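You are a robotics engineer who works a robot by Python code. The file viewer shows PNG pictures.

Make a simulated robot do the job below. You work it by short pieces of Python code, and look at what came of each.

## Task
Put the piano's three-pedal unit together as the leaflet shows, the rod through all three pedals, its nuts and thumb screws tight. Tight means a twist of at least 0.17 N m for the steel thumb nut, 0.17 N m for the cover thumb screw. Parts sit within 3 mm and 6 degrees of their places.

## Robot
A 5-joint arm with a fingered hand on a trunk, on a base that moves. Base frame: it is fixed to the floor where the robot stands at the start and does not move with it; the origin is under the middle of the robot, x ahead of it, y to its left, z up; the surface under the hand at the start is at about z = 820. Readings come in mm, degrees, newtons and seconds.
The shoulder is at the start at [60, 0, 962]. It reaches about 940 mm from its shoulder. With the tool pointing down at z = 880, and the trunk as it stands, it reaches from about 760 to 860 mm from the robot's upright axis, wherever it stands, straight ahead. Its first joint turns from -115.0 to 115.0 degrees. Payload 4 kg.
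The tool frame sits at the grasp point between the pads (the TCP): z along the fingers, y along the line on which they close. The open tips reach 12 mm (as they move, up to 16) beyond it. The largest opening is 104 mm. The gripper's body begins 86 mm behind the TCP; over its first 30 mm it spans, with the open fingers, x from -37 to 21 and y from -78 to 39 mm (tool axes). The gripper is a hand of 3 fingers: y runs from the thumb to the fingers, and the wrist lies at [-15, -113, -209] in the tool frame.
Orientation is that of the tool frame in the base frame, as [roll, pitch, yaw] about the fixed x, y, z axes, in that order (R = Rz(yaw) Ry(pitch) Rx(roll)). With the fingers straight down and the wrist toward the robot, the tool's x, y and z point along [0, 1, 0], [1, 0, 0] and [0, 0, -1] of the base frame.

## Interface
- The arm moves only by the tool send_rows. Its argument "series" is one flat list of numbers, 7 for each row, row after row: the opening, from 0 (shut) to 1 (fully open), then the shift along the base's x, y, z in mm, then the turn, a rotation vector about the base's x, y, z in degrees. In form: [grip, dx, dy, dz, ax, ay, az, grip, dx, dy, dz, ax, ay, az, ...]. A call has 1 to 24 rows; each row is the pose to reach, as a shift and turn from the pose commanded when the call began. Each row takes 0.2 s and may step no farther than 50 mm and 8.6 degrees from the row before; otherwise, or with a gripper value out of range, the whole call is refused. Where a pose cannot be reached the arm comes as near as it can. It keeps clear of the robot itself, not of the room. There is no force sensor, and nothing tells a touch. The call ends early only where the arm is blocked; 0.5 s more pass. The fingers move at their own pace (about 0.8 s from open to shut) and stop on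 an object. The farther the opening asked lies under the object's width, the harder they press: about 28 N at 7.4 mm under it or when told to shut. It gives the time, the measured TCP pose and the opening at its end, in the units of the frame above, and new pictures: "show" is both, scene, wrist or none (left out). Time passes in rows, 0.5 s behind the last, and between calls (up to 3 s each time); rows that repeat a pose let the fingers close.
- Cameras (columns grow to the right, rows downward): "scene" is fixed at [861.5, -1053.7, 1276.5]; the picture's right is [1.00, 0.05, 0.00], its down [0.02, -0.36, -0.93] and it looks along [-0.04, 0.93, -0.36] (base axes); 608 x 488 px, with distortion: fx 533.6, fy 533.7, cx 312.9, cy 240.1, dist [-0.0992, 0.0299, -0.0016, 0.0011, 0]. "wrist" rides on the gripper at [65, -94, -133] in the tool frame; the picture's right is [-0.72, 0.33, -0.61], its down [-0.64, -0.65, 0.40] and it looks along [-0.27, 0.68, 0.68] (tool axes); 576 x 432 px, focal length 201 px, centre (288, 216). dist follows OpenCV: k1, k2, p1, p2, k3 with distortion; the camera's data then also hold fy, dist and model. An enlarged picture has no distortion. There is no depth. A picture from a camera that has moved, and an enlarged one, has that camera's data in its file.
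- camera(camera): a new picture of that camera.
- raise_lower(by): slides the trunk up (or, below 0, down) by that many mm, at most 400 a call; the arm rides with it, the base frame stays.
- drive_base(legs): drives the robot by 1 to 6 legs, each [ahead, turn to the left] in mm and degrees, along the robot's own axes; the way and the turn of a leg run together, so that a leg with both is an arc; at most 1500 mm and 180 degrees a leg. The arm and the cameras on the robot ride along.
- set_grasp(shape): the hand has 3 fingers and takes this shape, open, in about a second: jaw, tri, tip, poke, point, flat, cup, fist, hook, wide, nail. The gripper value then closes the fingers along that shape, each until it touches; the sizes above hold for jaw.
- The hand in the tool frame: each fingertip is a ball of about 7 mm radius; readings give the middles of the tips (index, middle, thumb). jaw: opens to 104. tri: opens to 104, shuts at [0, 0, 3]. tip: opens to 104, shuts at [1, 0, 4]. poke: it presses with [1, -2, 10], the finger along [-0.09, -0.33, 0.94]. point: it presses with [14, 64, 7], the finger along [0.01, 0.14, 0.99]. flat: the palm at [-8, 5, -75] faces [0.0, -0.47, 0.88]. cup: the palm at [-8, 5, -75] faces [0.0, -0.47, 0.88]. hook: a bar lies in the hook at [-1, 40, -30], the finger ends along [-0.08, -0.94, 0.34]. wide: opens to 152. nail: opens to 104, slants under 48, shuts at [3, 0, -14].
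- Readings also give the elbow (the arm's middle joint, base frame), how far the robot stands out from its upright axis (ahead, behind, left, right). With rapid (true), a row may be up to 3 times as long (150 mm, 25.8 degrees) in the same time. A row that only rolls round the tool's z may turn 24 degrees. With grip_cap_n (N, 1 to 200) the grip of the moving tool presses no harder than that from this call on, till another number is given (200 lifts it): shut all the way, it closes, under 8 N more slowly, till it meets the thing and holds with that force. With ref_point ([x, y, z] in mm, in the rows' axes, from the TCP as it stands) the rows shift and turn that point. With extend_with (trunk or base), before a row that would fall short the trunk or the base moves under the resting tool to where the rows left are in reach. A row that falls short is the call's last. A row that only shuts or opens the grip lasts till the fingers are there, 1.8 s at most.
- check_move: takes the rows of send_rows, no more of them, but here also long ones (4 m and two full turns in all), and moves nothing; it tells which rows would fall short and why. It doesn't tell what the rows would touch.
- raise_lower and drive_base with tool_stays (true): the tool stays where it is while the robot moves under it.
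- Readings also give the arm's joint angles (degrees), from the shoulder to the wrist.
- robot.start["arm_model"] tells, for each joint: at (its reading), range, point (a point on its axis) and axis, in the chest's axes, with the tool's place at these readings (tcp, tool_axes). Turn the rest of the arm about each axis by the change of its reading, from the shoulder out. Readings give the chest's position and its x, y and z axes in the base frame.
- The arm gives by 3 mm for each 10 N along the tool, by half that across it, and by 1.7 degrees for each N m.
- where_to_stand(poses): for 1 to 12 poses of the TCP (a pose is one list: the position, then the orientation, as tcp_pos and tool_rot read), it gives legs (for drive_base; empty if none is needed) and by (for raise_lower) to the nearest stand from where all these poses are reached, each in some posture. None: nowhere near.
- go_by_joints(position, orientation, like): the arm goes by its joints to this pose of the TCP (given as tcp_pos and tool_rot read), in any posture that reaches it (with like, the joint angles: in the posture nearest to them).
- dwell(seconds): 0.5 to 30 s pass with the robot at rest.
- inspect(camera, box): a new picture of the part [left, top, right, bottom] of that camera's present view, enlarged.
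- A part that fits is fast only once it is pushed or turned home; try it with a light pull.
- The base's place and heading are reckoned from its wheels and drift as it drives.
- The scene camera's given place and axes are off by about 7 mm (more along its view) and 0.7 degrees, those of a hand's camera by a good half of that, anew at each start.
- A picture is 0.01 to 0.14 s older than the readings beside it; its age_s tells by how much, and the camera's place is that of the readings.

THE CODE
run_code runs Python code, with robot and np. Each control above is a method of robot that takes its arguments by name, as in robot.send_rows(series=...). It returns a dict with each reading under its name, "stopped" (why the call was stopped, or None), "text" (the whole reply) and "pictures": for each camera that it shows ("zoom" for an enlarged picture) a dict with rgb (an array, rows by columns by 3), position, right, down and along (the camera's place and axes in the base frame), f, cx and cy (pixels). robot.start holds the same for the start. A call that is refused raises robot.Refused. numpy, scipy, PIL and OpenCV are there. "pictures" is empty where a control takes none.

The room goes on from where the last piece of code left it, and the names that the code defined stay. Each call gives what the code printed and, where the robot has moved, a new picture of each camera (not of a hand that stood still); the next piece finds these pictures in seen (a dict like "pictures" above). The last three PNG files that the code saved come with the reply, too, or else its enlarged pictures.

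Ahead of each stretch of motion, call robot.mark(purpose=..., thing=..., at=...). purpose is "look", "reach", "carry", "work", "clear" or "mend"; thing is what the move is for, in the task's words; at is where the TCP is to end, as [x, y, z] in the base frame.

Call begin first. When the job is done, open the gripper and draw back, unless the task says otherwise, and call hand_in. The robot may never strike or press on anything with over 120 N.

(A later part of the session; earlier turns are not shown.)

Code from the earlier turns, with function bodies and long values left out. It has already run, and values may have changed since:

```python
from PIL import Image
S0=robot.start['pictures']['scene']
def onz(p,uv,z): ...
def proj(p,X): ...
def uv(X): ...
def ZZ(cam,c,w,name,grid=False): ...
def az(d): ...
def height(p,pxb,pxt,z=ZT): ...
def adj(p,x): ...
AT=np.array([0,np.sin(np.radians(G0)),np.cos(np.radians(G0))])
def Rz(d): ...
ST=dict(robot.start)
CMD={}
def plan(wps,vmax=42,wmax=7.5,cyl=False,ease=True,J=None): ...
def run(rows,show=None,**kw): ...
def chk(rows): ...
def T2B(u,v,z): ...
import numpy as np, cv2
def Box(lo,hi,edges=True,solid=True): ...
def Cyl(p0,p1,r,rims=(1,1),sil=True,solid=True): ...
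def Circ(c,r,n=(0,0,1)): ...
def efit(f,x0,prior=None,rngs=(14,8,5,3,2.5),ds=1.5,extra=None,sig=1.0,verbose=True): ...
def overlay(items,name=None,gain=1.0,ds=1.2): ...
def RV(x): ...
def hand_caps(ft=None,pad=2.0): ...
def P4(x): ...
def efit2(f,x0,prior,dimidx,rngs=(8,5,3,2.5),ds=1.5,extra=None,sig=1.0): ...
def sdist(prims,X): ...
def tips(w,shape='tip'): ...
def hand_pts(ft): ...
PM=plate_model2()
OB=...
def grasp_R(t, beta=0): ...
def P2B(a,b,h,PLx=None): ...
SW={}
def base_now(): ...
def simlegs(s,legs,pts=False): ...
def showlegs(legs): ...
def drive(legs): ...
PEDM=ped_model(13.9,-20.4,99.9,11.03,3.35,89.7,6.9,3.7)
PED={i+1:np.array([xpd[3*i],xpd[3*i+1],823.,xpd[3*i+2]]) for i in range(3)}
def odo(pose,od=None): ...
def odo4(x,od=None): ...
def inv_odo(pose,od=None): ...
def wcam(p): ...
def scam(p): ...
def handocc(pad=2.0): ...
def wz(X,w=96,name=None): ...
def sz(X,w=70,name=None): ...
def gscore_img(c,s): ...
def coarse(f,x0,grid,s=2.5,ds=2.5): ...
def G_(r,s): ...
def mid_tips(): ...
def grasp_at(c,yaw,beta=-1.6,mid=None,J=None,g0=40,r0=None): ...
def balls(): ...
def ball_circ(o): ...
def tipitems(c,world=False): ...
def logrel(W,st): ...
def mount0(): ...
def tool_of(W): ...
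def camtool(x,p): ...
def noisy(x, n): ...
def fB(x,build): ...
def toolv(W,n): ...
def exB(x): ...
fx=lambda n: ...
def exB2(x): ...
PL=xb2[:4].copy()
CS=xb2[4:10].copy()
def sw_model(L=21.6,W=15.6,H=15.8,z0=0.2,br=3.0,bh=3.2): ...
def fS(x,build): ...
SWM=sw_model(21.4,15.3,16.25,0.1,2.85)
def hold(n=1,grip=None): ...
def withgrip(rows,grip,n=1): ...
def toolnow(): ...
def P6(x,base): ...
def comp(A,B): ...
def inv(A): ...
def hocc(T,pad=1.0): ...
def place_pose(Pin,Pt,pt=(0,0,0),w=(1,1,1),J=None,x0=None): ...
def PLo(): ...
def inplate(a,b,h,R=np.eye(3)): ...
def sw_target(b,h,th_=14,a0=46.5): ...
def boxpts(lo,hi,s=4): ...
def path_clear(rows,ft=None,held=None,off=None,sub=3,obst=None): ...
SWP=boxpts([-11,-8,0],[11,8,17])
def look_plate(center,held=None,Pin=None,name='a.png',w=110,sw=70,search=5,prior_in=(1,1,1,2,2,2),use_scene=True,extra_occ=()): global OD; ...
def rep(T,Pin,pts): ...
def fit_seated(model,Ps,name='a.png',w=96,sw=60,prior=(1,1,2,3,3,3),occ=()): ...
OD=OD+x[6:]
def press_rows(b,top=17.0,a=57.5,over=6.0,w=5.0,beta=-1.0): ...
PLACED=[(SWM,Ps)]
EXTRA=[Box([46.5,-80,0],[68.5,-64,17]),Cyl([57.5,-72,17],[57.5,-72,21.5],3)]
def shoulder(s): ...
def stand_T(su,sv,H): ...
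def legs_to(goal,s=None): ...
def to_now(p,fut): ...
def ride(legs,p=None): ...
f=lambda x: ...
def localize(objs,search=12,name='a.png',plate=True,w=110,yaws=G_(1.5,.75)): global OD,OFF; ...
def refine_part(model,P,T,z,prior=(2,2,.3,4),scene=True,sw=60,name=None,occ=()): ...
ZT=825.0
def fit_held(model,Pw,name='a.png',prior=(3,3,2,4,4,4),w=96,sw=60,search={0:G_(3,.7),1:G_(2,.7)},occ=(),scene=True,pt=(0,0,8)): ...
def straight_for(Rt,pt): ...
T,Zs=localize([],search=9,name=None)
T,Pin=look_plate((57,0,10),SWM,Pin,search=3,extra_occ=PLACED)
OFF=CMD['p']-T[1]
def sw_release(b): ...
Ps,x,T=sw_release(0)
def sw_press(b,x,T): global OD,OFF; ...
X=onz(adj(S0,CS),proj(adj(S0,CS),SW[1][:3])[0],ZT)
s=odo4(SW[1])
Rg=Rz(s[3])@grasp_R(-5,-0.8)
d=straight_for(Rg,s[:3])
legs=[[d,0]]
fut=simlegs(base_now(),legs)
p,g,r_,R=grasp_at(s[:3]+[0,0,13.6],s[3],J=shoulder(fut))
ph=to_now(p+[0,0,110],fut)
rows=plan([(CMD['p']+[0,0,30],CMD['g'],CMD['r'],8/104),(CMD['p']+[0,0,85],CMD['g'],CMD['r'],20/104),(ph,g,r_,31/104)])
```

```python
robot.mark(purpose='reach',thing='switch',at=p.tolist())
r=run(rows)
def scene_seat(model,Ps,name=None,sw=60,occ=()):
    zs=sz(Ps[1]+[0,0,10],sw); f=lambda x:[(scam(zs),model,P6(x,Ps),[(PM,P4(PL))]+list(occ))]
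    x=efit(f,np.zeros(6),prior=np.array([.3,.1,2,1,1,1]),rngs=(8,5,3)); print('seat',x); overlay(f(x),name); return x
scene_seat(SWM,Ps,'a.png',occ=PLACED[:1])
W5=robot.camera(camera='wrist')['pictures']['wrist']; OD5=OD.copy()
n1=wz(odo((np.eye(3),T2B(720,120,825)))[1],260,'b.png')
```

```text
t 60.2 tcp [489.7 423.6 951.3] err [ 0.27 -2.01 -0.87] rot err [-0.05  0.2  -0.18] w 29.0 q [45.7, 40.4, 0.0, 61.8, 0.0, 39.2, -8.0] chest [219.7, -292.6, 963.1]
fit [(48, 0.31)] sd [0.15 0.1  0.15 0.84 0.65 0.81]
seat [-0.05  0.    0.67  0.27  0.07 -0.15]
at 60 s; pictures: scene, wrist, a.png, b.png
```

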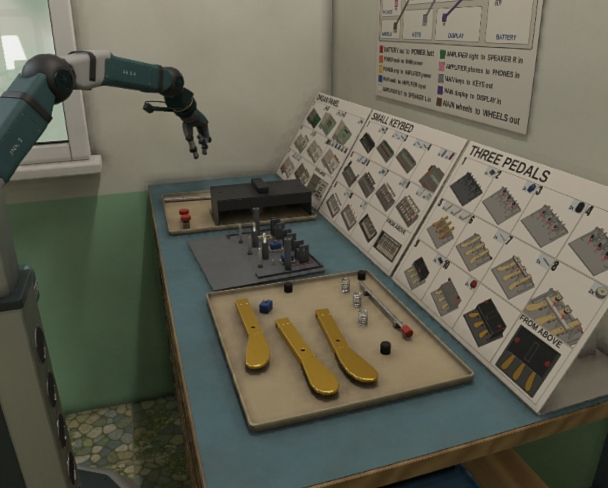

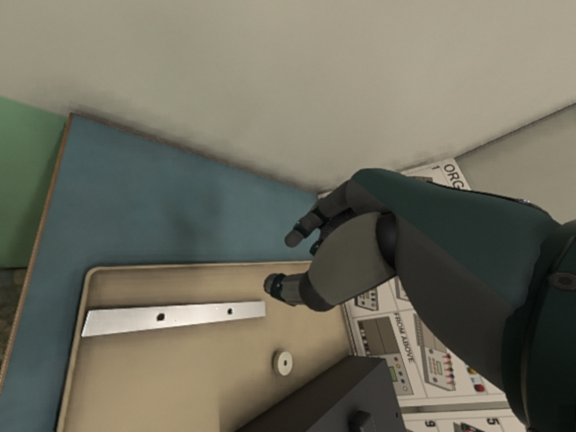

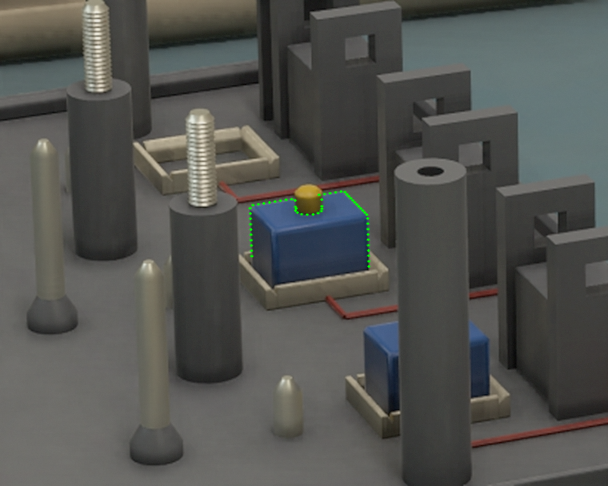

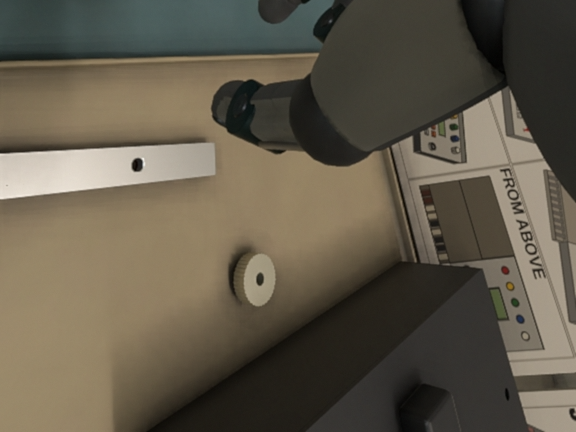

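```python
H5=hocc(toolnow())
barz=[ZZ('wrist',(130,320),120,None),ZZ('wrist',(222,312),110,None)]; nutz=ZZ('wrist',(283,363),70,None); covz=ZZ('wrist',(320,385),200,None)
barS=ZZ('scene',(188,198),70,None)
r=drive(legs)
T,Zs=localize([(SWM,P4(SW[1]),96),(PEDM,P4(PED[1]),200)],name='a.png')
SW[1]=refine_part(SWM,SW[1],T,Zs[0][0],name='b.png')
```

```text
Traceback (most recent call last):
  File "code58", line 3, in <module>
    barz=[ZZ('wrist',(130,320),120,None),ZZ('wrist',(222,312),110,None)]; nutz=ZZ('wrist',(283,363),70,None); covz=ZZ('wrist',(320,385),200,None)
                                                                                                                   ~~^^^^^^^^^^^^^^^^^^^^^^^^^^^^
  File "code11", line 4, in ZZ
    r=robot.inspect(camera=cam, box=[int(round(c[0]-w/2)),int(round(c[1]-h/2)),int(round(c[0]+w/2)),int(round(c[1]+h/2))])
Refused: 460 is not a number from 0 to 432
at 60 s; pictures: 200_zoom.png, 201_zoom.png, 202_zoom.png
```

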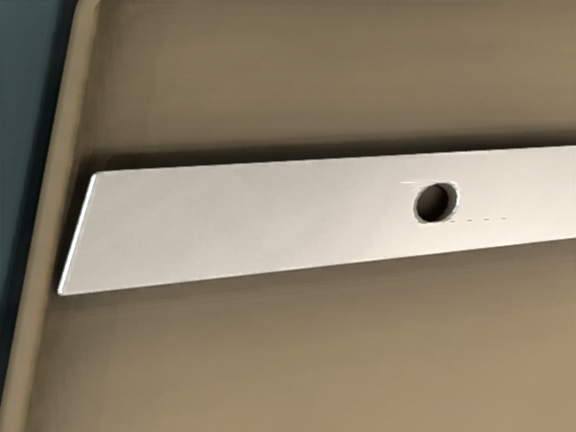

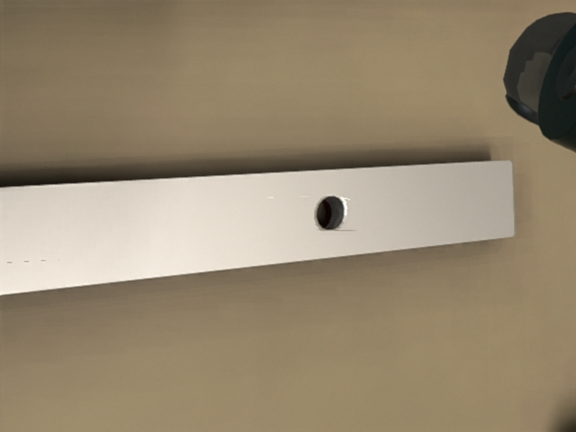

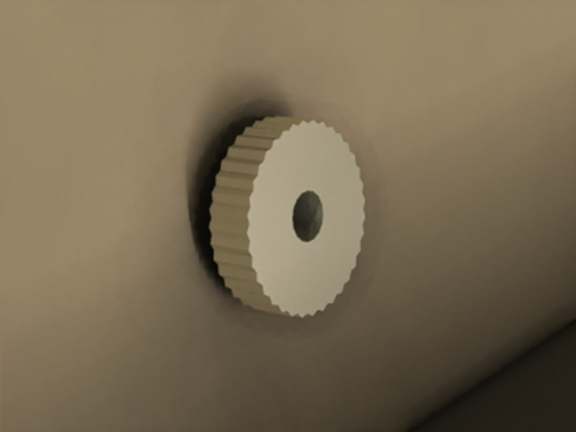

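```python
covz=ZZ('wrist',(320,355),200,None); barS=ZZ('scene',(188,198),70,None)
r=drive(legs)
T,Zs=localize([(SWM,P4(SW[1]),96),(PEDM,P4(PED[1]),200)],name='a.png')
SW[1]=refine_part(SWM,SW[1],T,Zs[0][0],name='b.png')
```

```text
t 64.0 base [ 478.4  -963.8   110.79] shoulder [   96.15 -1011.74   961.81] heading 89.49275895631536 tcp [ 607.95 -504.82  951.1 ] w 29.0
fit [(57, 0.75), (217, 0.2), (1490, 0.45)] sd [0.04 0.08 0.1  0.01]
OD [ 2.35  0.29 -0.11 -0.9 ] change [ 0.3   2.05 -0.12 -0.14]
OFF [ 0.21 -0.76  0.79]
fit [(103, 0.43), (94, 0.79)] sd [0.06 0.08 0.08 0.46]
part [ 747.06 -247.72  824.77   69.35] [ 0.42  0.39 -0.23 -3.32]
at 64 s; pictures: scene, wrist, a.png, b.png
```

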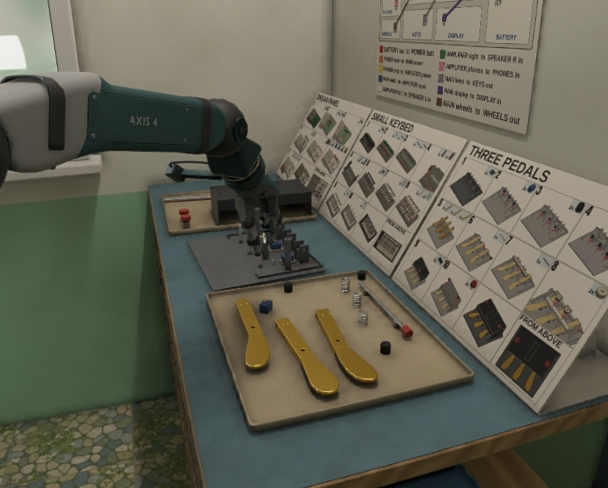

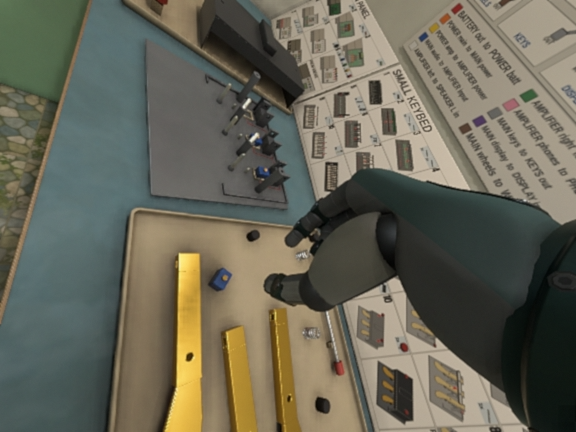

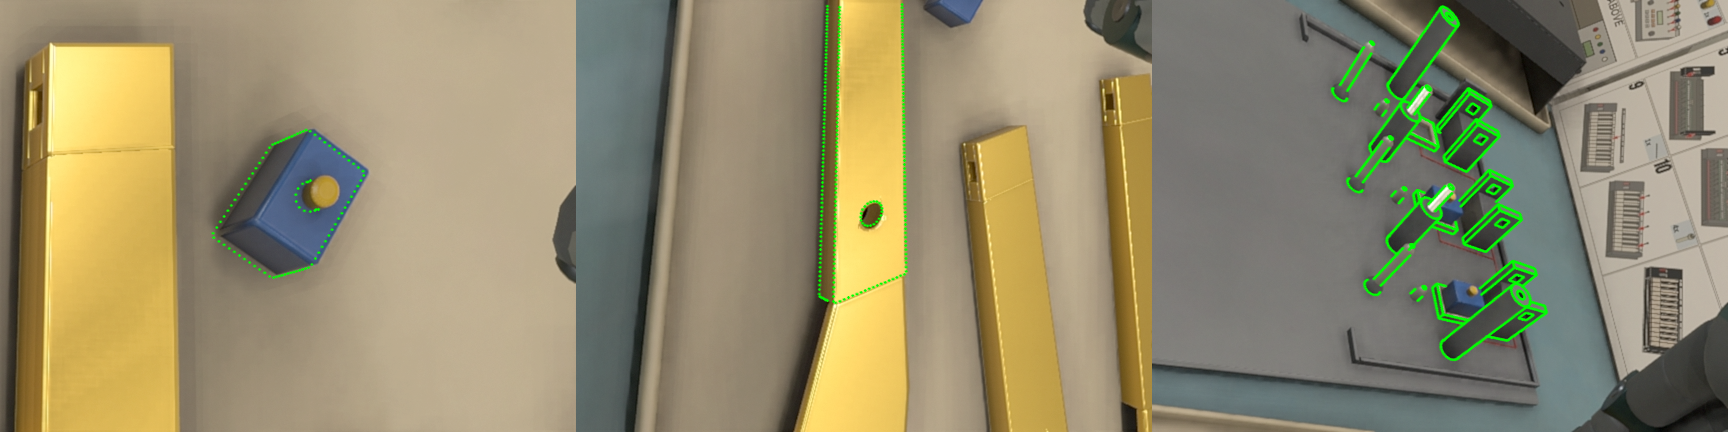

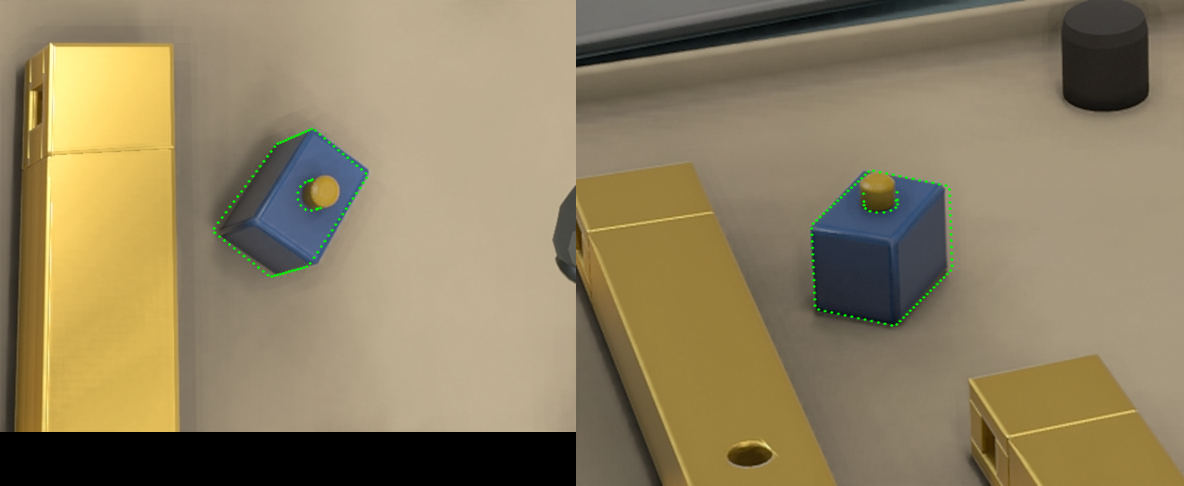

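```python
def refine_part(model,P,T,z,prior=(2,2,.3,4),scene=True,sw=60,name=None,occ=(),pt=(0,0,10)):
    """returns the world pose and the pose in the odometry frame as the wrist sees it"""
    zs=sz(P4(P)[0]@np.array(pt,float)+P[:3],sw) if scene else None
    f=lambda x:[(wcam(z),model,odo(P4(x),OD+np.r_[x[4:7],0]),[hocc(T,1)]+[(m,odo(q)) for m,q in occ])]+([(scam(zs),model,P4(x),[(hand_caps(None,1),inv_odo(T))]+list(occ))] if scene else [])
    x=efit(f,np.r_[P,0,0,0],prior=np.r_[prior,1,1,.4],rngs=(8,5,3,2.5),ds=1.0); print('part',x[:4],x[:4]-P,'wrist offset',x[4:])
    if name: overlay(f(x),name)
    return x[:4],odo4(x[:4],OD+np.r_[x[4:7],0])
SW[1][3]=72; SW[1],s=refine_part(SWM,SW[1],T,Zs[0][0],name='b.png')
MID=np.array([0.3,-1.0,3.5])
p,g,r_,R=grasp_at(s[:3]+[0,0,13.7],s[3],beta=-0.8); print(p,g,r_)
rows=plan([(p+OFF+[0,0,30],g,r_,32/104),(p+OFF,g,r_,32/104)],vmax=30)
r=run(withgrip(rows,0.0),grip_cap_n=8); print(ST['fingertips'])
T,Pin=fit_held(SWM,P4(SW[1]))
```

```text
fit [(119, 0.35), (120, 0.34)] sd [0.08 0.46 0.25 0.35 0.23 0.42 0.36]
part [ 746.57 -247.5   824.65   72.92] [-0.5   0.22 -0.12  0.92] wrist offset [ 1.26  0.16 -0.12]
[ 748.92 -246.07  841.65] 38.09405994647185 -8.276395215572482
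t 66.7 tcp [ 749.6 -246.4  841.4] err [ 0.47  0.43 -1.04] rot err [ 0.15 -0.16 -0.09] w 18.1 q [45.5, 46.1, 0.0, 69.8, 0.0, 25.9, -8.4] chest [477.5, -963.2, 961.5]
[[0.5, 15.1, 3.7], [-8.2, -2.6, -50.7], [0.0, -16.6, 3.3]]
fit [(78, 0.27), (25, 0.65)] sd [0.66 0.36 0.39 0.61 0.71 0.59 0.42 0.59 0.43]
moved [-0.02 -1.24  0.42  1.58  1.63 -0.5  -0.29  0.06  0.3 ]
tips in part frame [array([15.39,  0.61, 13.61]), array([-4.84, -1.83, 67.77]), array([-16.29,  -0.11,  12.59])] off [0.63 0.09 0.54]
at 67 s; pictures: scene, wrist, b.png, a.png
```

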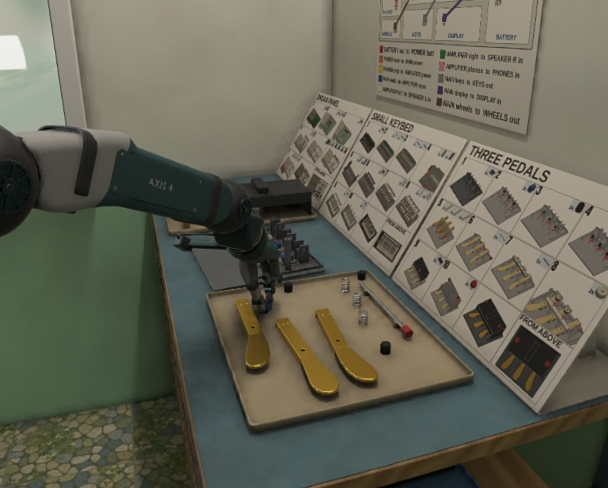

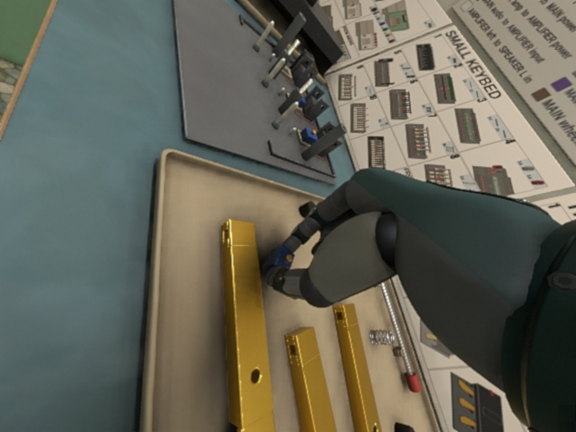

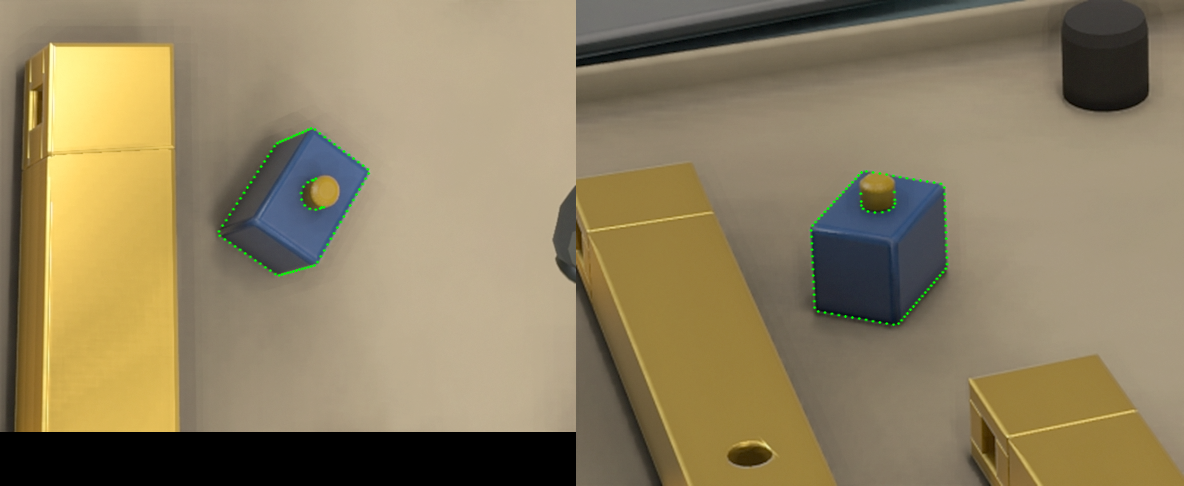

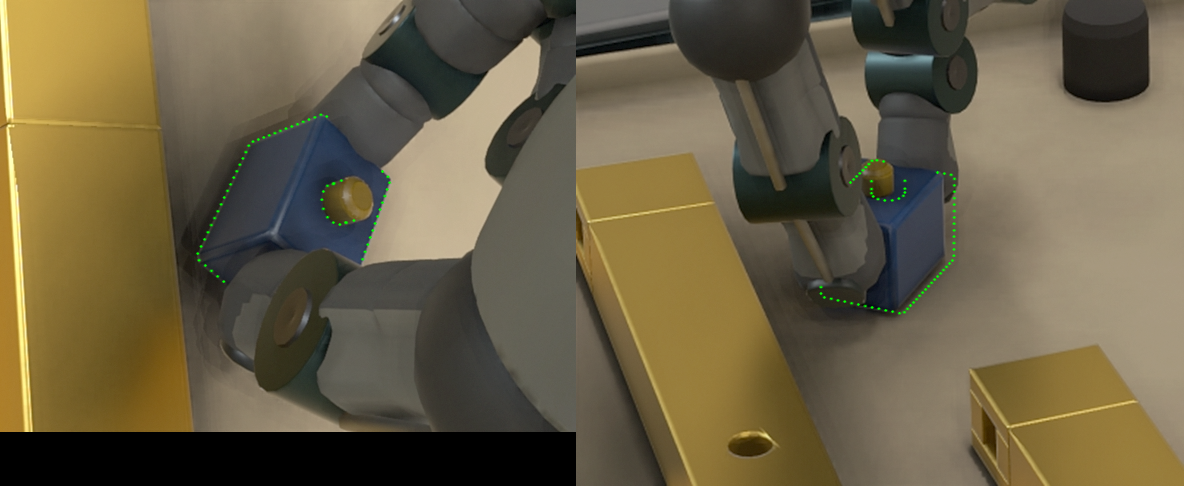

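```python
T,Pin=fit_held(SWM,P4(SW[1]),search=None,name=None,prior=(2,2,1,2,2,2))
Tt=comp(sw_target(72,5),inv(Pin)); d=straight_for(*Tt); legs=[[d,0]]; showlegs(legs); fut=simlegs(base_now(),legs)
p,g,r_,R,e=place_pose(Pin,sw_target(72,5),pt=(-5,0,0),J=shoulder(fut)); print(p,g,r_,e)
ph=to_now(p+[0,0,88],fut); ride(legs,ph)
rows=plan([(CMD['p']+[0,0,50],CMD['g'],CMD['r'],0),(ph,g,r_,0)]); print(len(rows),chk(rows))
robot.mark(purpose='carry',thing='switch',at=p.tolist())
r=run(rows); r=drive(legs)
T,Zs=localize([],search=9,name=None)
p,g,r_,R,e=place_pose(Pin,sw_target(72,5,14,46),pt=(-5,0,0)); print(p,g,r_,e)
rows=plan([(p+OFF+[0,0,50],g,r_,0),(p+OFF+[0,0,14],g,r_,0)],vmax=25); print(path_clear(rows,held=(Pin,SWP)))
```

```text
fit [(53, 0.64), (72, 0.45)] sd [0.61 0.29 0.36 0.56 0.63 0.57 0.43 0.56 0.46]
moved [-0.07  0.42  0.47  0.91  1.28  0.82  0.08  0.01  0.14]
tips in part frame [array([15.45, -1.19, 13.65]), array([-4.51, -3.82, 67.91]), array([-16.25,  -1.18,  12.82])] off [0.63 0.09 0.54]
legs [[853.6, 0.0]] centre [ 102.45 -217.26] heading 89.5 shoulder [ 102.97 -157.26] gaps (21, 341)
[707.76  79.28 851.92] 53.603580655603835 -6.957868362005198 [-0.  0. -0.]
tcp rides u 681.0 687.0 v -994.0 -354.0 z 940.0
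16 ['every row is in reach']
t 70.5 tcp [1012.7 -717.7  939. ] err [ 1.81  1.01 -0.92] rot err [-0.06 -0.13  0.36] w 16.5 q [93.0, 12.5, 0.0, 113.5, 0.0, 0.3, -7.0] chest [477.5, -963.3, 961.5]
 t 74.9 base [ 178.9  -172.3   110.82] shoulder [ 104.6  -165.52  961.78] heading 89.51825282503059 tcp [ 690.38 -190.17  939.  ] w 17.2
fit [(1217, 0.37)] sd [0.11 0.06 0.13 0.03]
OD [ 8.48 -4.15 -1.16 -1.03] change [ 6.13 -4.44 -1.05 -0.13]
OFF [-0.85 -0.34  0.97]
[713.97  74.7  850.87] 53.6031683600941 -6.762828286586122 [ 0.2  -0.02  0.14]
33/c6/25 22/c6/17 20/c6/17 9/c0/13 7/c0/13
at 75 s; pictures: scene, wrist, 224_zoom.png, 225_zoom.png, 231_zoom.png
```

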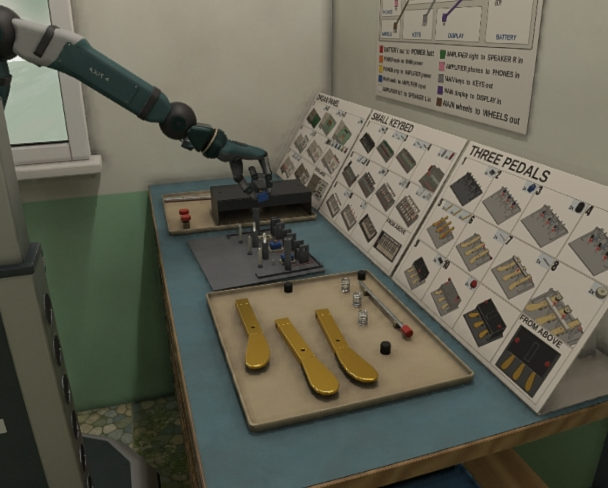

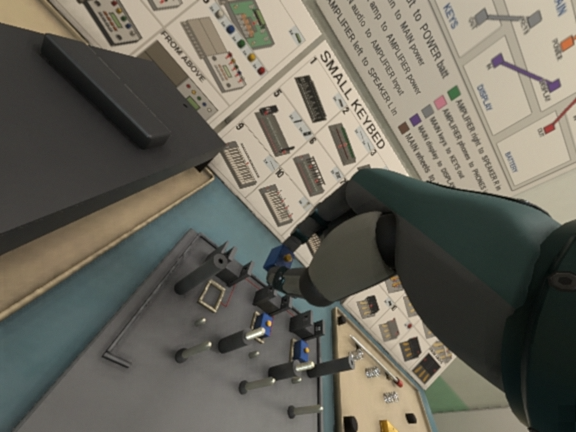

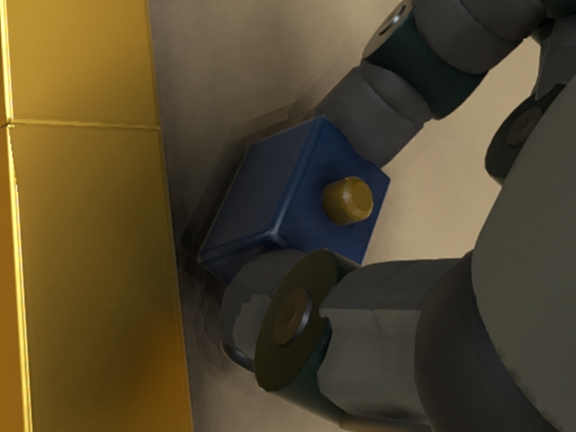

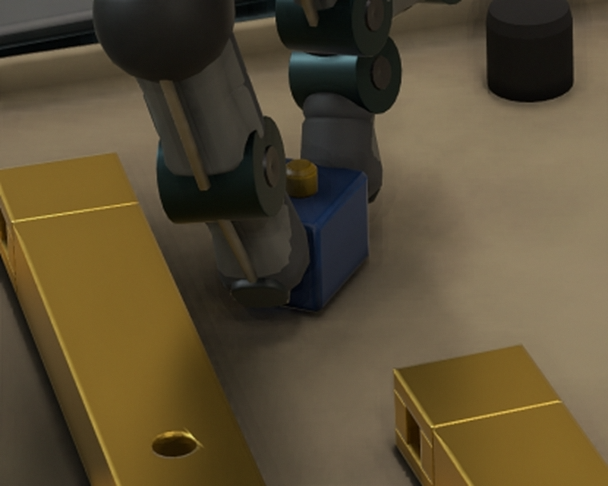

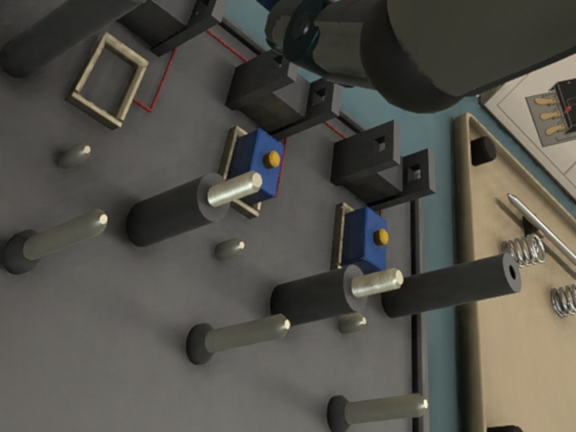

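```python
_hp=hand_pts
def hand_pts(ft):
    P,r,k=_hp(ft); C=np.array([[65,-94,-133],[68,-104,-143],[50,-90,-150],[30,-85,-160.]]); return np.vstack([P,C]),np.r_[r,20,20,14,14],np.r_[k,[20]*4]
r=run(rows); print(ST['fingertips'])
T,Pin=look_plate((57,72,10),SWM,Pin,search=3,extra_occ=PLACED,prior_in=(1.5,1.5,1,2,2,2)); rep(T,Pin,[(-11,0,0),(11,0,0)]); OFF=CMD['p']-T[1]; print(OFF)
```

```text
t 76.3 tcp [714.5  75.7 864.1] err [ 1.37  1.34 -1.74] rot err [ 0.2  -0.12  0.02] w 17.2 q [92.9, 20.2, 0.0, 116.9, 0.0, -10.9, -6.6] chest [179.9, -172.9, 962.6]
[[0.5, 15.1, 3.7], [-9.4, -2.0, -58.7], [-0.6, -16.8, 3.2]]
fit [(201, 0.47), (780, 0.39)] sd [0.09 0.04 0.08 0.03]
OD [ 8.51 -4.84 -0.97 -0.99] change [ 0.03 -0.7   0.19  0.04]
fit [(79, 0.51), (94, 0.38)] sd [0.27 0.19 0.29 0.54 0.48 0.51 0.36 0.47 0.29]
in hand [-0.03 -1.05  0.31  0.35 -0.34 -0.32  0.18 -0.04 -0.17]
part in plate [array([47.51, 72.53, 18.07]), array([68.8 , 72.44, 23.61])] rpy [  0.66 -14.57  -0.24]
[-1.47 -1.61  1.91]
at 76 s; pictures: scene, wrist, a.png
```

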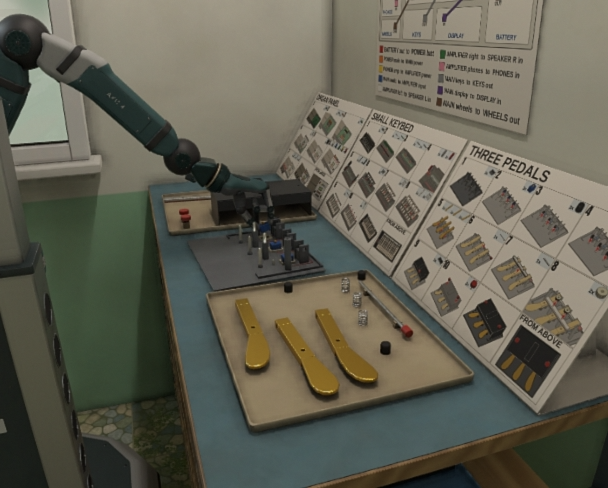

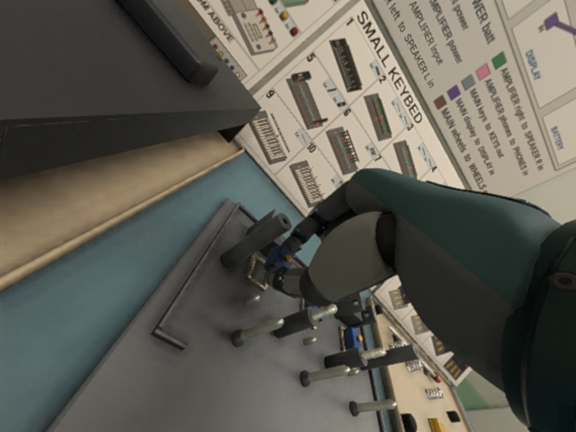

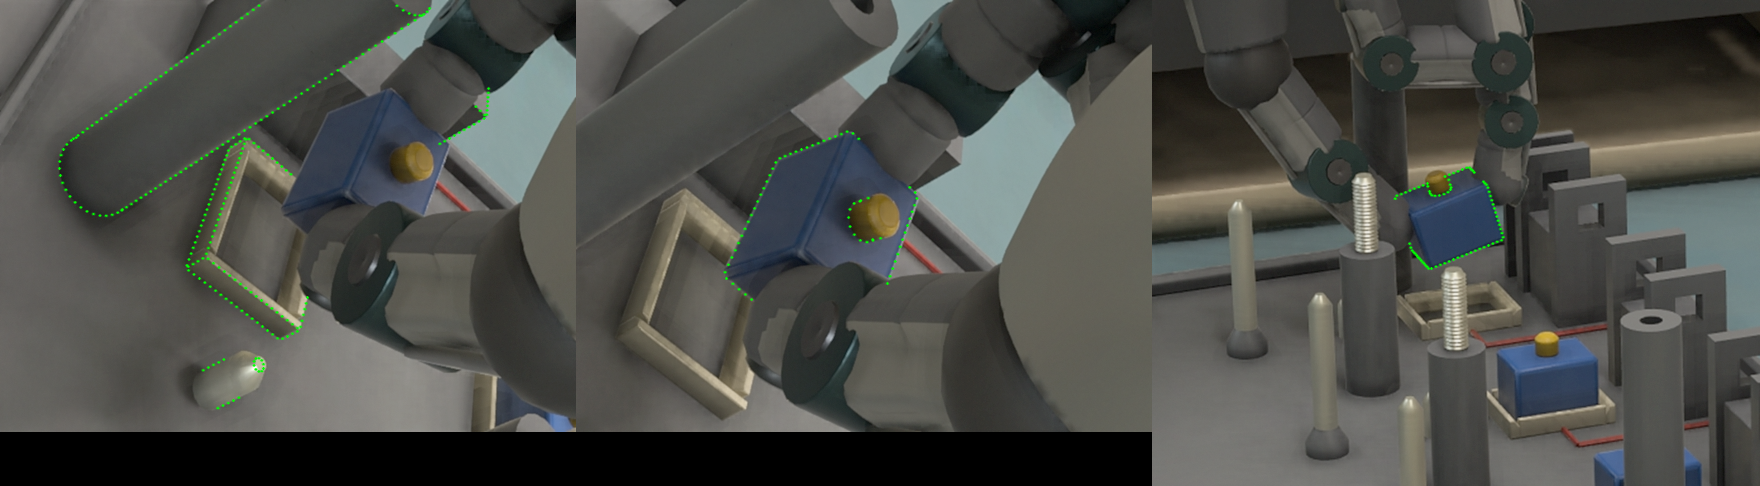

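```python
Ps,x,T=sw_release(72)
```

```text
[ 0.35 -0.03  0.25] 5/c0 3/c1 1/c1 0/c1
t 78.3 tcp [713.7  73.7 852.3] err [ 1.62  0.24 -0.2 ] rot err [ 0.2   0.19 -0.25] w 26.2 q [92.9, 21.4, 0.0, 117.2, 0.0, -11.9, -6.9] chest [180.0, -172.8, 962.6]
[[-0.4, 20.5, 5.0], [-9.4, -2.0, -58.7], [0.2, -18.8, 2.1]]
fit [(52, 0.32), (60, 0.38), (223, 0.48), (745, 0.44)] sd [0.12 0.15 0.08 0.7  0.53 0.69 0.08 0.04 0.07 0.03]
seat error [-0.55  0.47  1.86  0.84  0.25  0.33] od change [ 0.93 -0.43 -0.44  0.03]
at 78 s; pictures: scene, wrist, a.png
```

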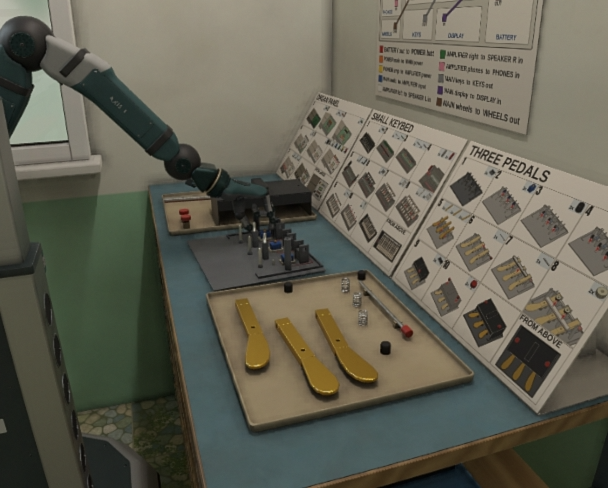

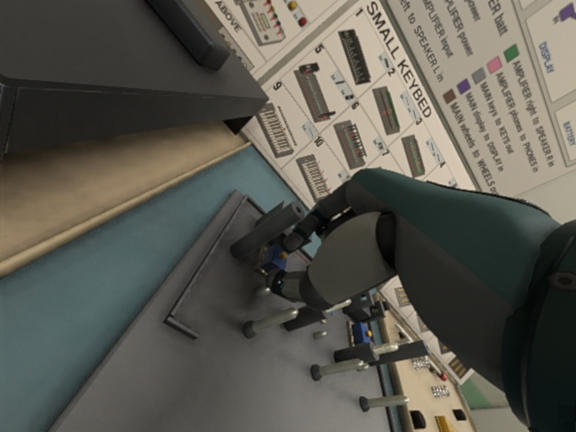

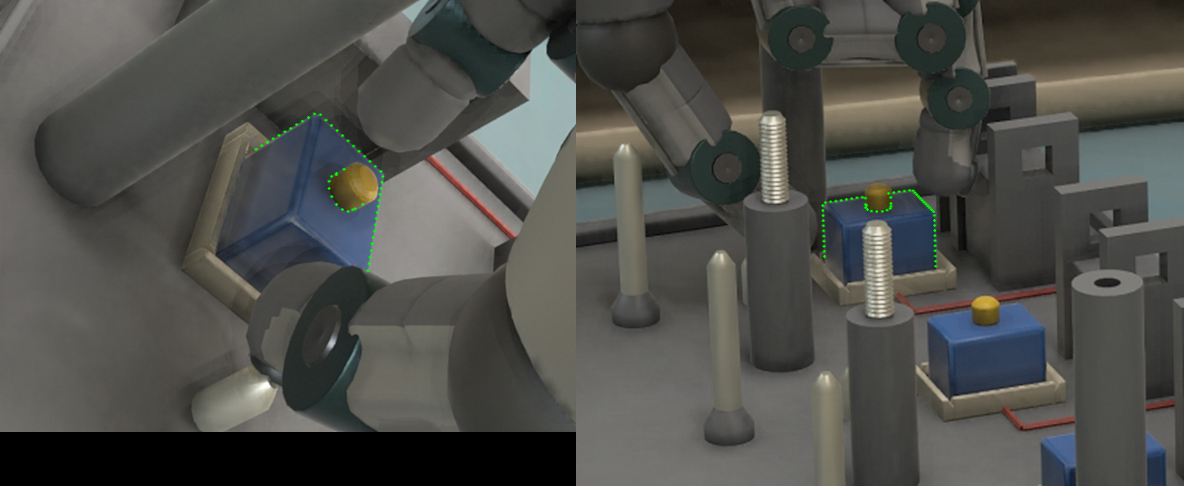

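```python
sw_press(72,x,T); PLACED.append((SWM,Ps)); print(ST['fingertips'])
# loose bumpers and springs from the scene camera
def bump_model(r=8.0,H=15.0,c=1.0): return [Cyl([0,0,0.2],[0,0,H-c],r,rims=(1,0)),Circ([0,0,H],r-c)]
bz=[ZZ('scene',c,50,None) for c in ((288,287),(361,275),(385,347))]
g0=[]
for px in ((288,291),(361,279),(385,351)): g0+=list(onz(adj(S0,CS),px,ZT)[:2])
def fS(x,build):
    M=bump_model(*x[6:9]) if build else None
    return [(scam(c),M,P4([x[2*i],x[2*i+1],ZT,0]),[]) for i,c in enumerate(bz)]
xq=efit2(fS,g0+[8.01,15.01,.6],np.array([10]*6+[1,2,.5]),[6,7,8],rngs=(20,14,8,5,3),ds=1.0); print(xq); overlay(fS(xq,True),'a.png',gain=1.3);
sz_=[ZZ('scene',c,40,None) for c in ((345,285),(357,300),(363,317))]
Image.fromarray(np.hstack([c['rgb'] for c in sz_])).save('b.png')
```

```text
3/c1 4/c1 6/c1 4/c1 1/c1 -1/c1
t 80.4 tcp [719.   75.3 853.8] err [ 1.44 -0.99  3.94] rot err [ 0.16 -0.25 -0.11] w 10.5 q [92.8, 24.9, 0.0, 103.9, 0.0, 12.6, -7.7] chest [179.4, -173.1, 962.7]
[[0.5, 9.6, 2.4], [-8.9, -3.0, -50.7], [-0.3, -11.0, 1.3]]
fit [(102, 0.14), (99, 0.25), (102, 0.11)]
[ 779.18 -173.59  916.94 -116.49  941.62 -369.89    7.91   15.61    0.57]
at 80 s; pictures: scene, wrist, a.png, b.png
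```

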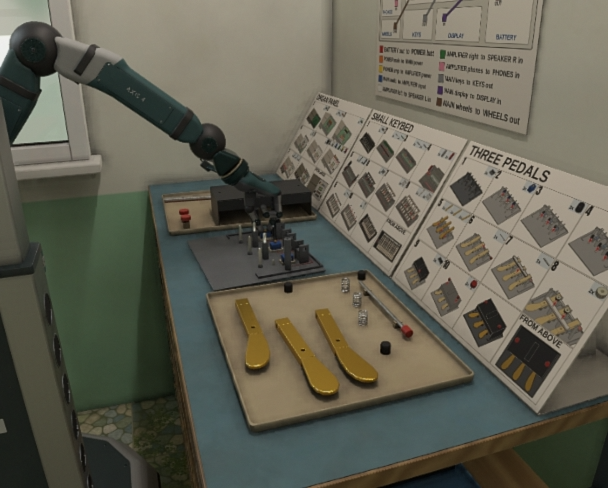

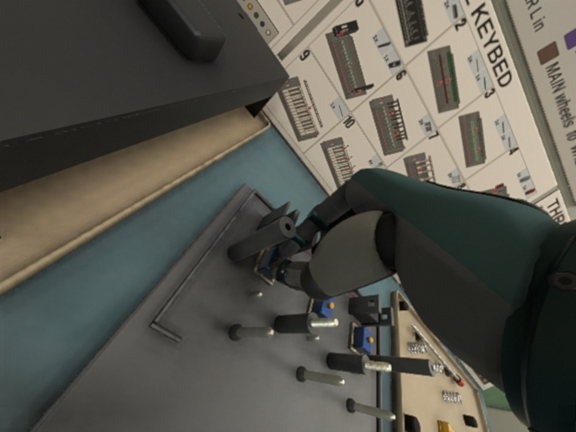

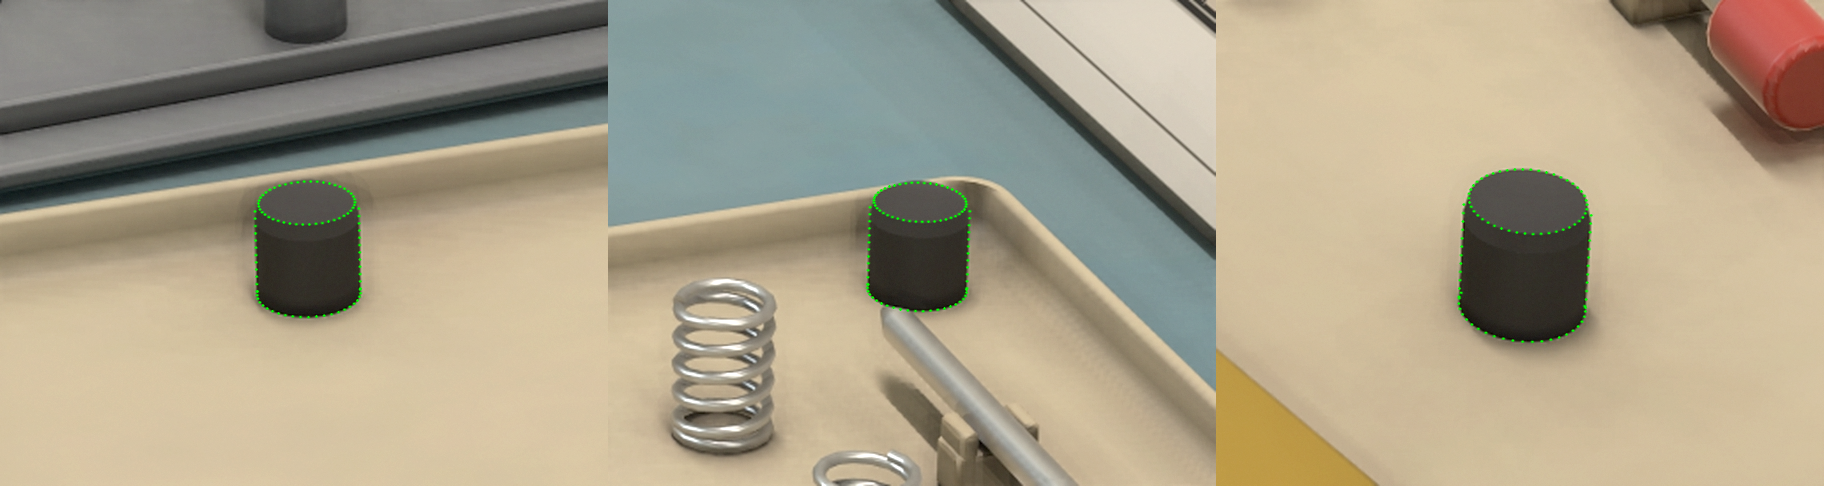

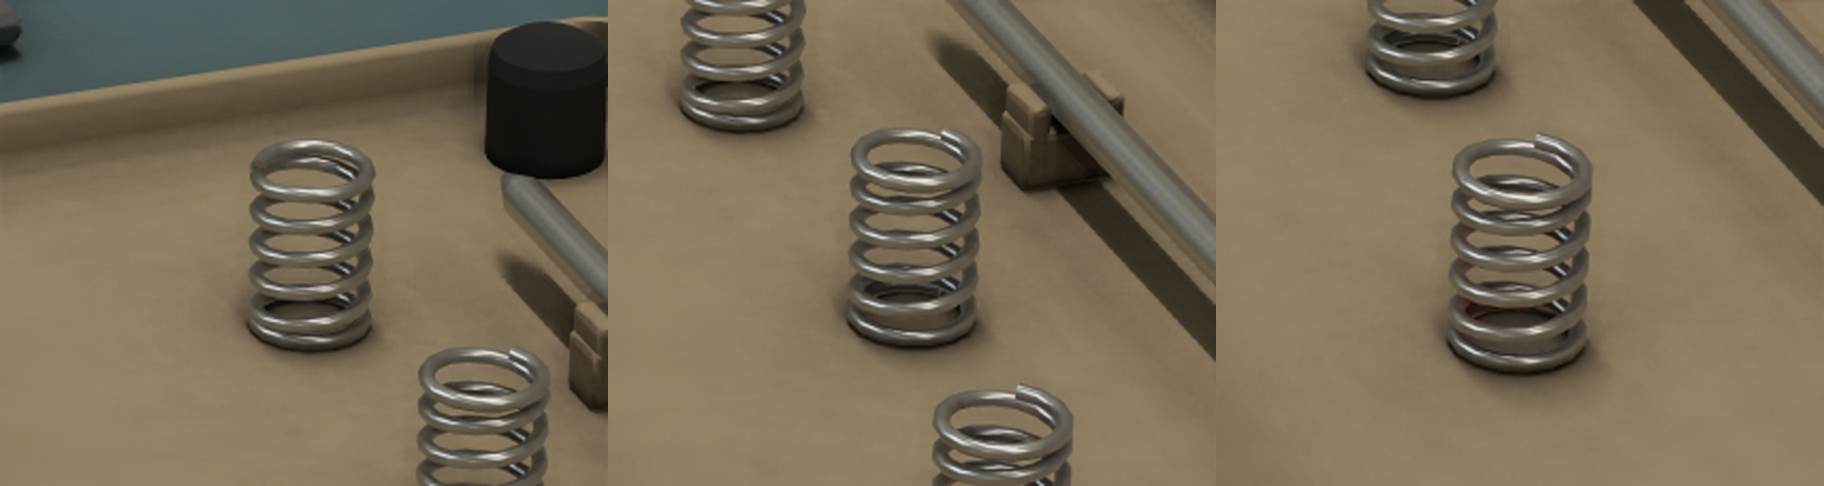

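```python
BUM={i+1:np.array([xq[2*i],xq[2*i+1],ZT,0]) for i in range(3)}; BM=bump_model(7.92,15.6,.6)
def tips(w,shape='tip'):
    y=w/2+7.2
    return np.array([[0.3,y,3.8],[-8.6,-3,-54],[-0.2,-y-.6,3.0]]) if shape=='tip' else np.array([[6,y,3.8],[-11,y,4],[-0.2,-y,2.7]])
def slim(ft):
    P,r,k=hand_pts(ft); r=r.copy(); r[k==0]=7.0; r[k==6]=7.6; r[np.isin(k,(1,2,3,4))]=8.8; r[k==5]=7.2; r[k==7]=9.3; return P,r,k
def search_round(a,b,hc,phi,obst,w,betas=(-6,0,6,12),ts=np.arange(-40,41,5),top=2):
    ft=tips(w); P,r,k=slim(ft); mid=(ft[0]+ft[2])/2; out=[]
    for beta in betas:
        for t in ts:
            Rg=grasp_R(t,beta); R=Rz(phi-az(Rg@AT))@Rg; p=np.array([a,b,hc])-R@mid
            d=sdist(obst,P@R.T+p)-r; i=d.argmin(); out.append((round(d[i],1),int(k[i]),int(t),beta,round(az(R[:,1]))))
    return sorted(out,reverse=True)[:top]
for sv in (-165,-300,-420,-560,-700,-850):
    s_=[]
    for b in (-72,0,72):
        phi=az(P2B(27.5,b,0)-T2B(100,sv,0))-PL[3]-1.5
        s_.append('phi %.0f %s'%(phi,search_round(27.5,b,12+4,phi,OB+EXTRA,19,top=1)))
    print(sv,' | '.join(s_).replace('np.float64',''))
```

```text
-165 phi -21 [((0.7), 1, 40, 12, -69)] | phi -15 [((-2.1), 0, 15, 6, -36)] | phi -7 [((-2.8), 0, 20, 0, -32)]
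-300 phi -8 [((-5.5), 1, 40, 12, -56)] | phi -1 [((-2.9), 7, -40, -6, 37)] | phi 6 [((-5.0), 0, -10, 12, 24)]
-420 phi 4 [((-1.7), 7, -35, -6, 38)] | phi 11 [((0.7), 7, -25, 12, 49)] | phi 18 [((-0.8), 3, -40, 12, 66)]
-560 phi 17 [((2.0), 0, -20, 12, 49)] | phi 23 [((2.0), 0, -15, 12, 49)] | phi 29 [((4.1), 6, -40, 12, 77)]
-700 phi 28 [((2.6), 0, -15, 6, 50)] | phi 33 [((2.4), 0, -10, 12, 51)] | phi 37 [((3.1), 6, -35, -6, 72)]
-850 phi 37 [((3.4), 0, -10, 6, 52)] | phi 41 [((2.5), 2, -10, 0, 54)] | phi 45 [((0.2), 7, -30, -6, 75)]
at 80 s; pictures: none, as the robot has not moved
```

```python
SC=adj(S0,CS)
for n,px in dict(A=(207,294),B=(252,425),C=(473,374),D=(366,270)).items(): print(n,uv(onz(SC,px,833)))
def spr_model(r=8.0,H=23.5): return [Cyl([0,0,0.8],[0,0,H-.8],r,rims=(0,0),sil=True),Circ([0,0,H-.8],r),Circ([0,0,.8],r)]
SPR={}
for i,(c,pt,pb) in enumerate(zip(sz_,[(313,171),(309,161),(306,172)],[(310,320),(305,314),(302,337)])):
    cc_=adj(c,CS); B=onz(cc_,pb,ZT+.8); print(uv(B),height(cc_,pb,pt,ZT+.8)+1.6); SPR[i+1]=np.r_[B[:2],ZT,0]
rz=[ZZ('scene',(372,298),60,None),ZZ('scene',(397,323),60,None)]
Image.fromarray(np.hstack([c['rgb'] for c in rz])).save('a.png')
```

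```text
A [ 516.12 -422.3   833.  ]
B [ 514.65 -786.92  833.  ]
C [ 828.73 -788.55  833.  ]
D [ 830.01 -422.79  833.  ]
[ 763.66 -477.68  825.8 ] 22.584937560090204
[ 761.74 -536.48  825.8 ] 22.23485689826439
[ 745.38 -598.43  825.8 ] 22.729703318052408
at 80 s; pictures: a.png
```

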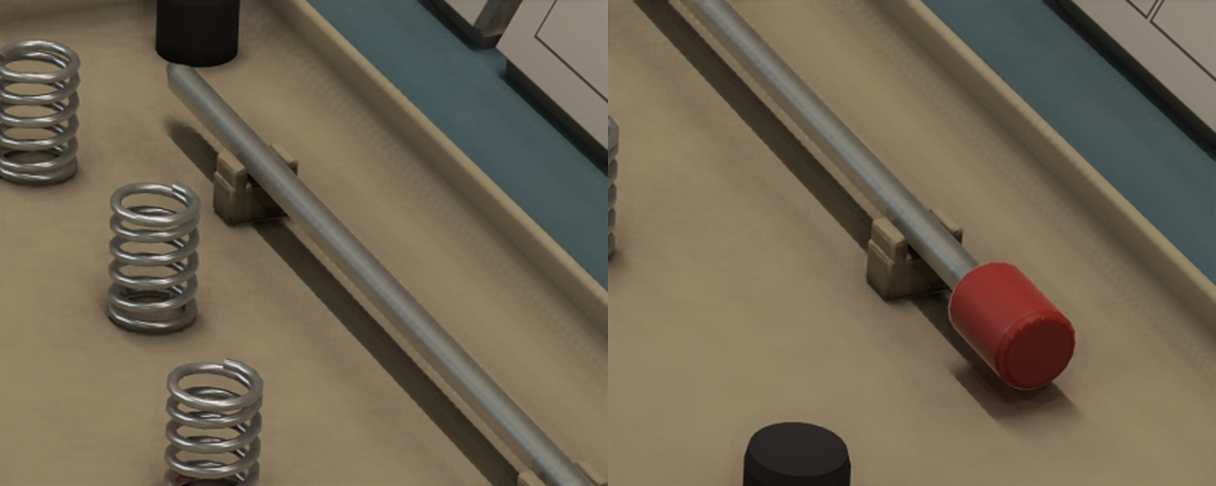

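```python
BOB=[Cyl([27.5,b,0],[27.5,b,16],8) for b in (-72,0,72)]
for sv in (-600,-680,-760):
    print(sv)
    for b in (-72,0,72):
        phi=az(P2B(27.5,b,0)-T2B(100,sv,0))-PL[3]-1.5
        print('  bump phi %.0f'%phi,str(search_round(27.5,b,12.5+3,phi,OB+EXTRA,20,betas=(-4,0,4,8),top=4)).replace('np.float64',''))
    for b in (-72,0,72):
        phi=az(P2B(0,b,0)-T2B(100,sv,0))-PL[3]-1.5
        print('  spr phi %.0f'%phi,str(search_round(0,b,19+3,phi,OB+EXTRA+BOB,20,betas=(-4,0,4,8),top=4)).replace('np.float64',''))
```

```text
-600
  bump phi 20 [((2.0), 1, -20, 8, 49), ((1.6), 0, -20, 4, 47), ((0.9), 0, -20, 0, 45), ((0.6), 0, -15, 8, 43)]
  bump phi 26 [((2.3), 0, -15, 8, 49), ((1.6), 0, -15, 4, 47), ((1.1), 0, -15, 0, 45), ((0.7), 0, -15, -4, 44)]
  bump phi 31 [((4.0), 6, -40, -4, 70), ((3.7), 6, -40, 0, 72), ((3.4), 6, -40, 4, 74), ((3.2), 6, -40, 8, 77)]
  spr phi 21 [((5.2), 1, -40, 8, 66), ((4.2), 1, -40, 4, 64), ((3.6), 1, -40, 0, 62), ((3.3), 1, -40, -4, 60)]
  spr phi 27 [((7.2), 6, -40, 8, 72), ((7.2), 1, -40, 4, 70), ((6.4), 1, -40, 0, 68), ((6.0), 1, -35, 8, 69)]
  spr phi 33 [((7.4), 6, -40, 0, 73), ((7.4), 6, -40, -4, 71), ((7.3), 6, -40, 4, 75), ((7.2), 6, -40, 8, 78)]
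-680
  bump phi 26 [((2.4), 0, -15, 8, 49), ((1.8), 0, -15, 4, 47), ((1.2), 0, -15, 0, 45), ((0.8), 0, -15, -4, 44)]
  bump phi 32 [((1.9), 0, -10, 8, 48), ((1.6), 1, -15, 4, 52), ((1.4), 2, -15, 0, 51), ((1.4), 0, -10, 4, 46)]
  bump phi 36 [((3.0), 6, -35, -4, 72), ((2.7), 6, -35, 0, 74), ((2.4), 6, -35, 4, 76), ((2.4), 6, -40, -4, 75)]
  spr phi 28 [((7.3), 6, -40, 4, 70), ((7.2), 6, -40, 8, 73), ((6.6), 1, -40, 0, 68), ((6.2), 1, -35, 8, 70)]
  spr phi 33 [((7.4), 6, -40, 0, 73), ((7.4), 6, -40, -4, 72), ((7.3), 6, -40, 4, 76), ((7.2), 6, -40, 8, 78)]
  spr phi 38 [((7.4), 6, -40, 0, 78), ((7.4), 6, -40, -4, 76), ((7.3), 6, -40, 4, 80), ((7.2), 6, -40, 8, 83)]
-760
  bump phi 32 [((2.0), 0, -10, 8, 48), ((1.5), 0, -10, 4, 46), ((1.4), 1, -15, 4, 53), ((1.3), 2, -15, 0, 51)]
  bump phi 37 [((3.0), 0, -10, 8, 52), ((2.9), 0, -10, 4, 51), ((2.5), 0, -10, 0, 49), ((2.2), 0, -10, -4, 48)]
  bump phi 41 [((1.4), 6, -35, -4, 76), ((1.2), 3, -30, -4, 72), ((0.8), 7, -30, 4, 76), ((0.8), 7, -35, 0, 78)]
  spr phi 33 [((7.4), 6, -40, 0, 74), ((7.4), 6, -40, -4, 72), ((7.3), 6, -40, 4, 76), ((7.2), 6, -40, 8, 78)]
  spr phi 38 [((7.4), 6, -40, 0, 78), ((7.4), 6, -40, -4, 76), ((7.3), 6, -40, 4, 80), ((7.2), 6, -40, 8, 83)]
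  spr phi 42 [((7.4), 6, -40, 0, 82), ((7.4), 6, -40, -4, 81), ((7.3), 6, -40, 4, 85), ((7.2), 6, -40, 8, 87)]
at 80 s; pictures: none, as the robot has not moved
```

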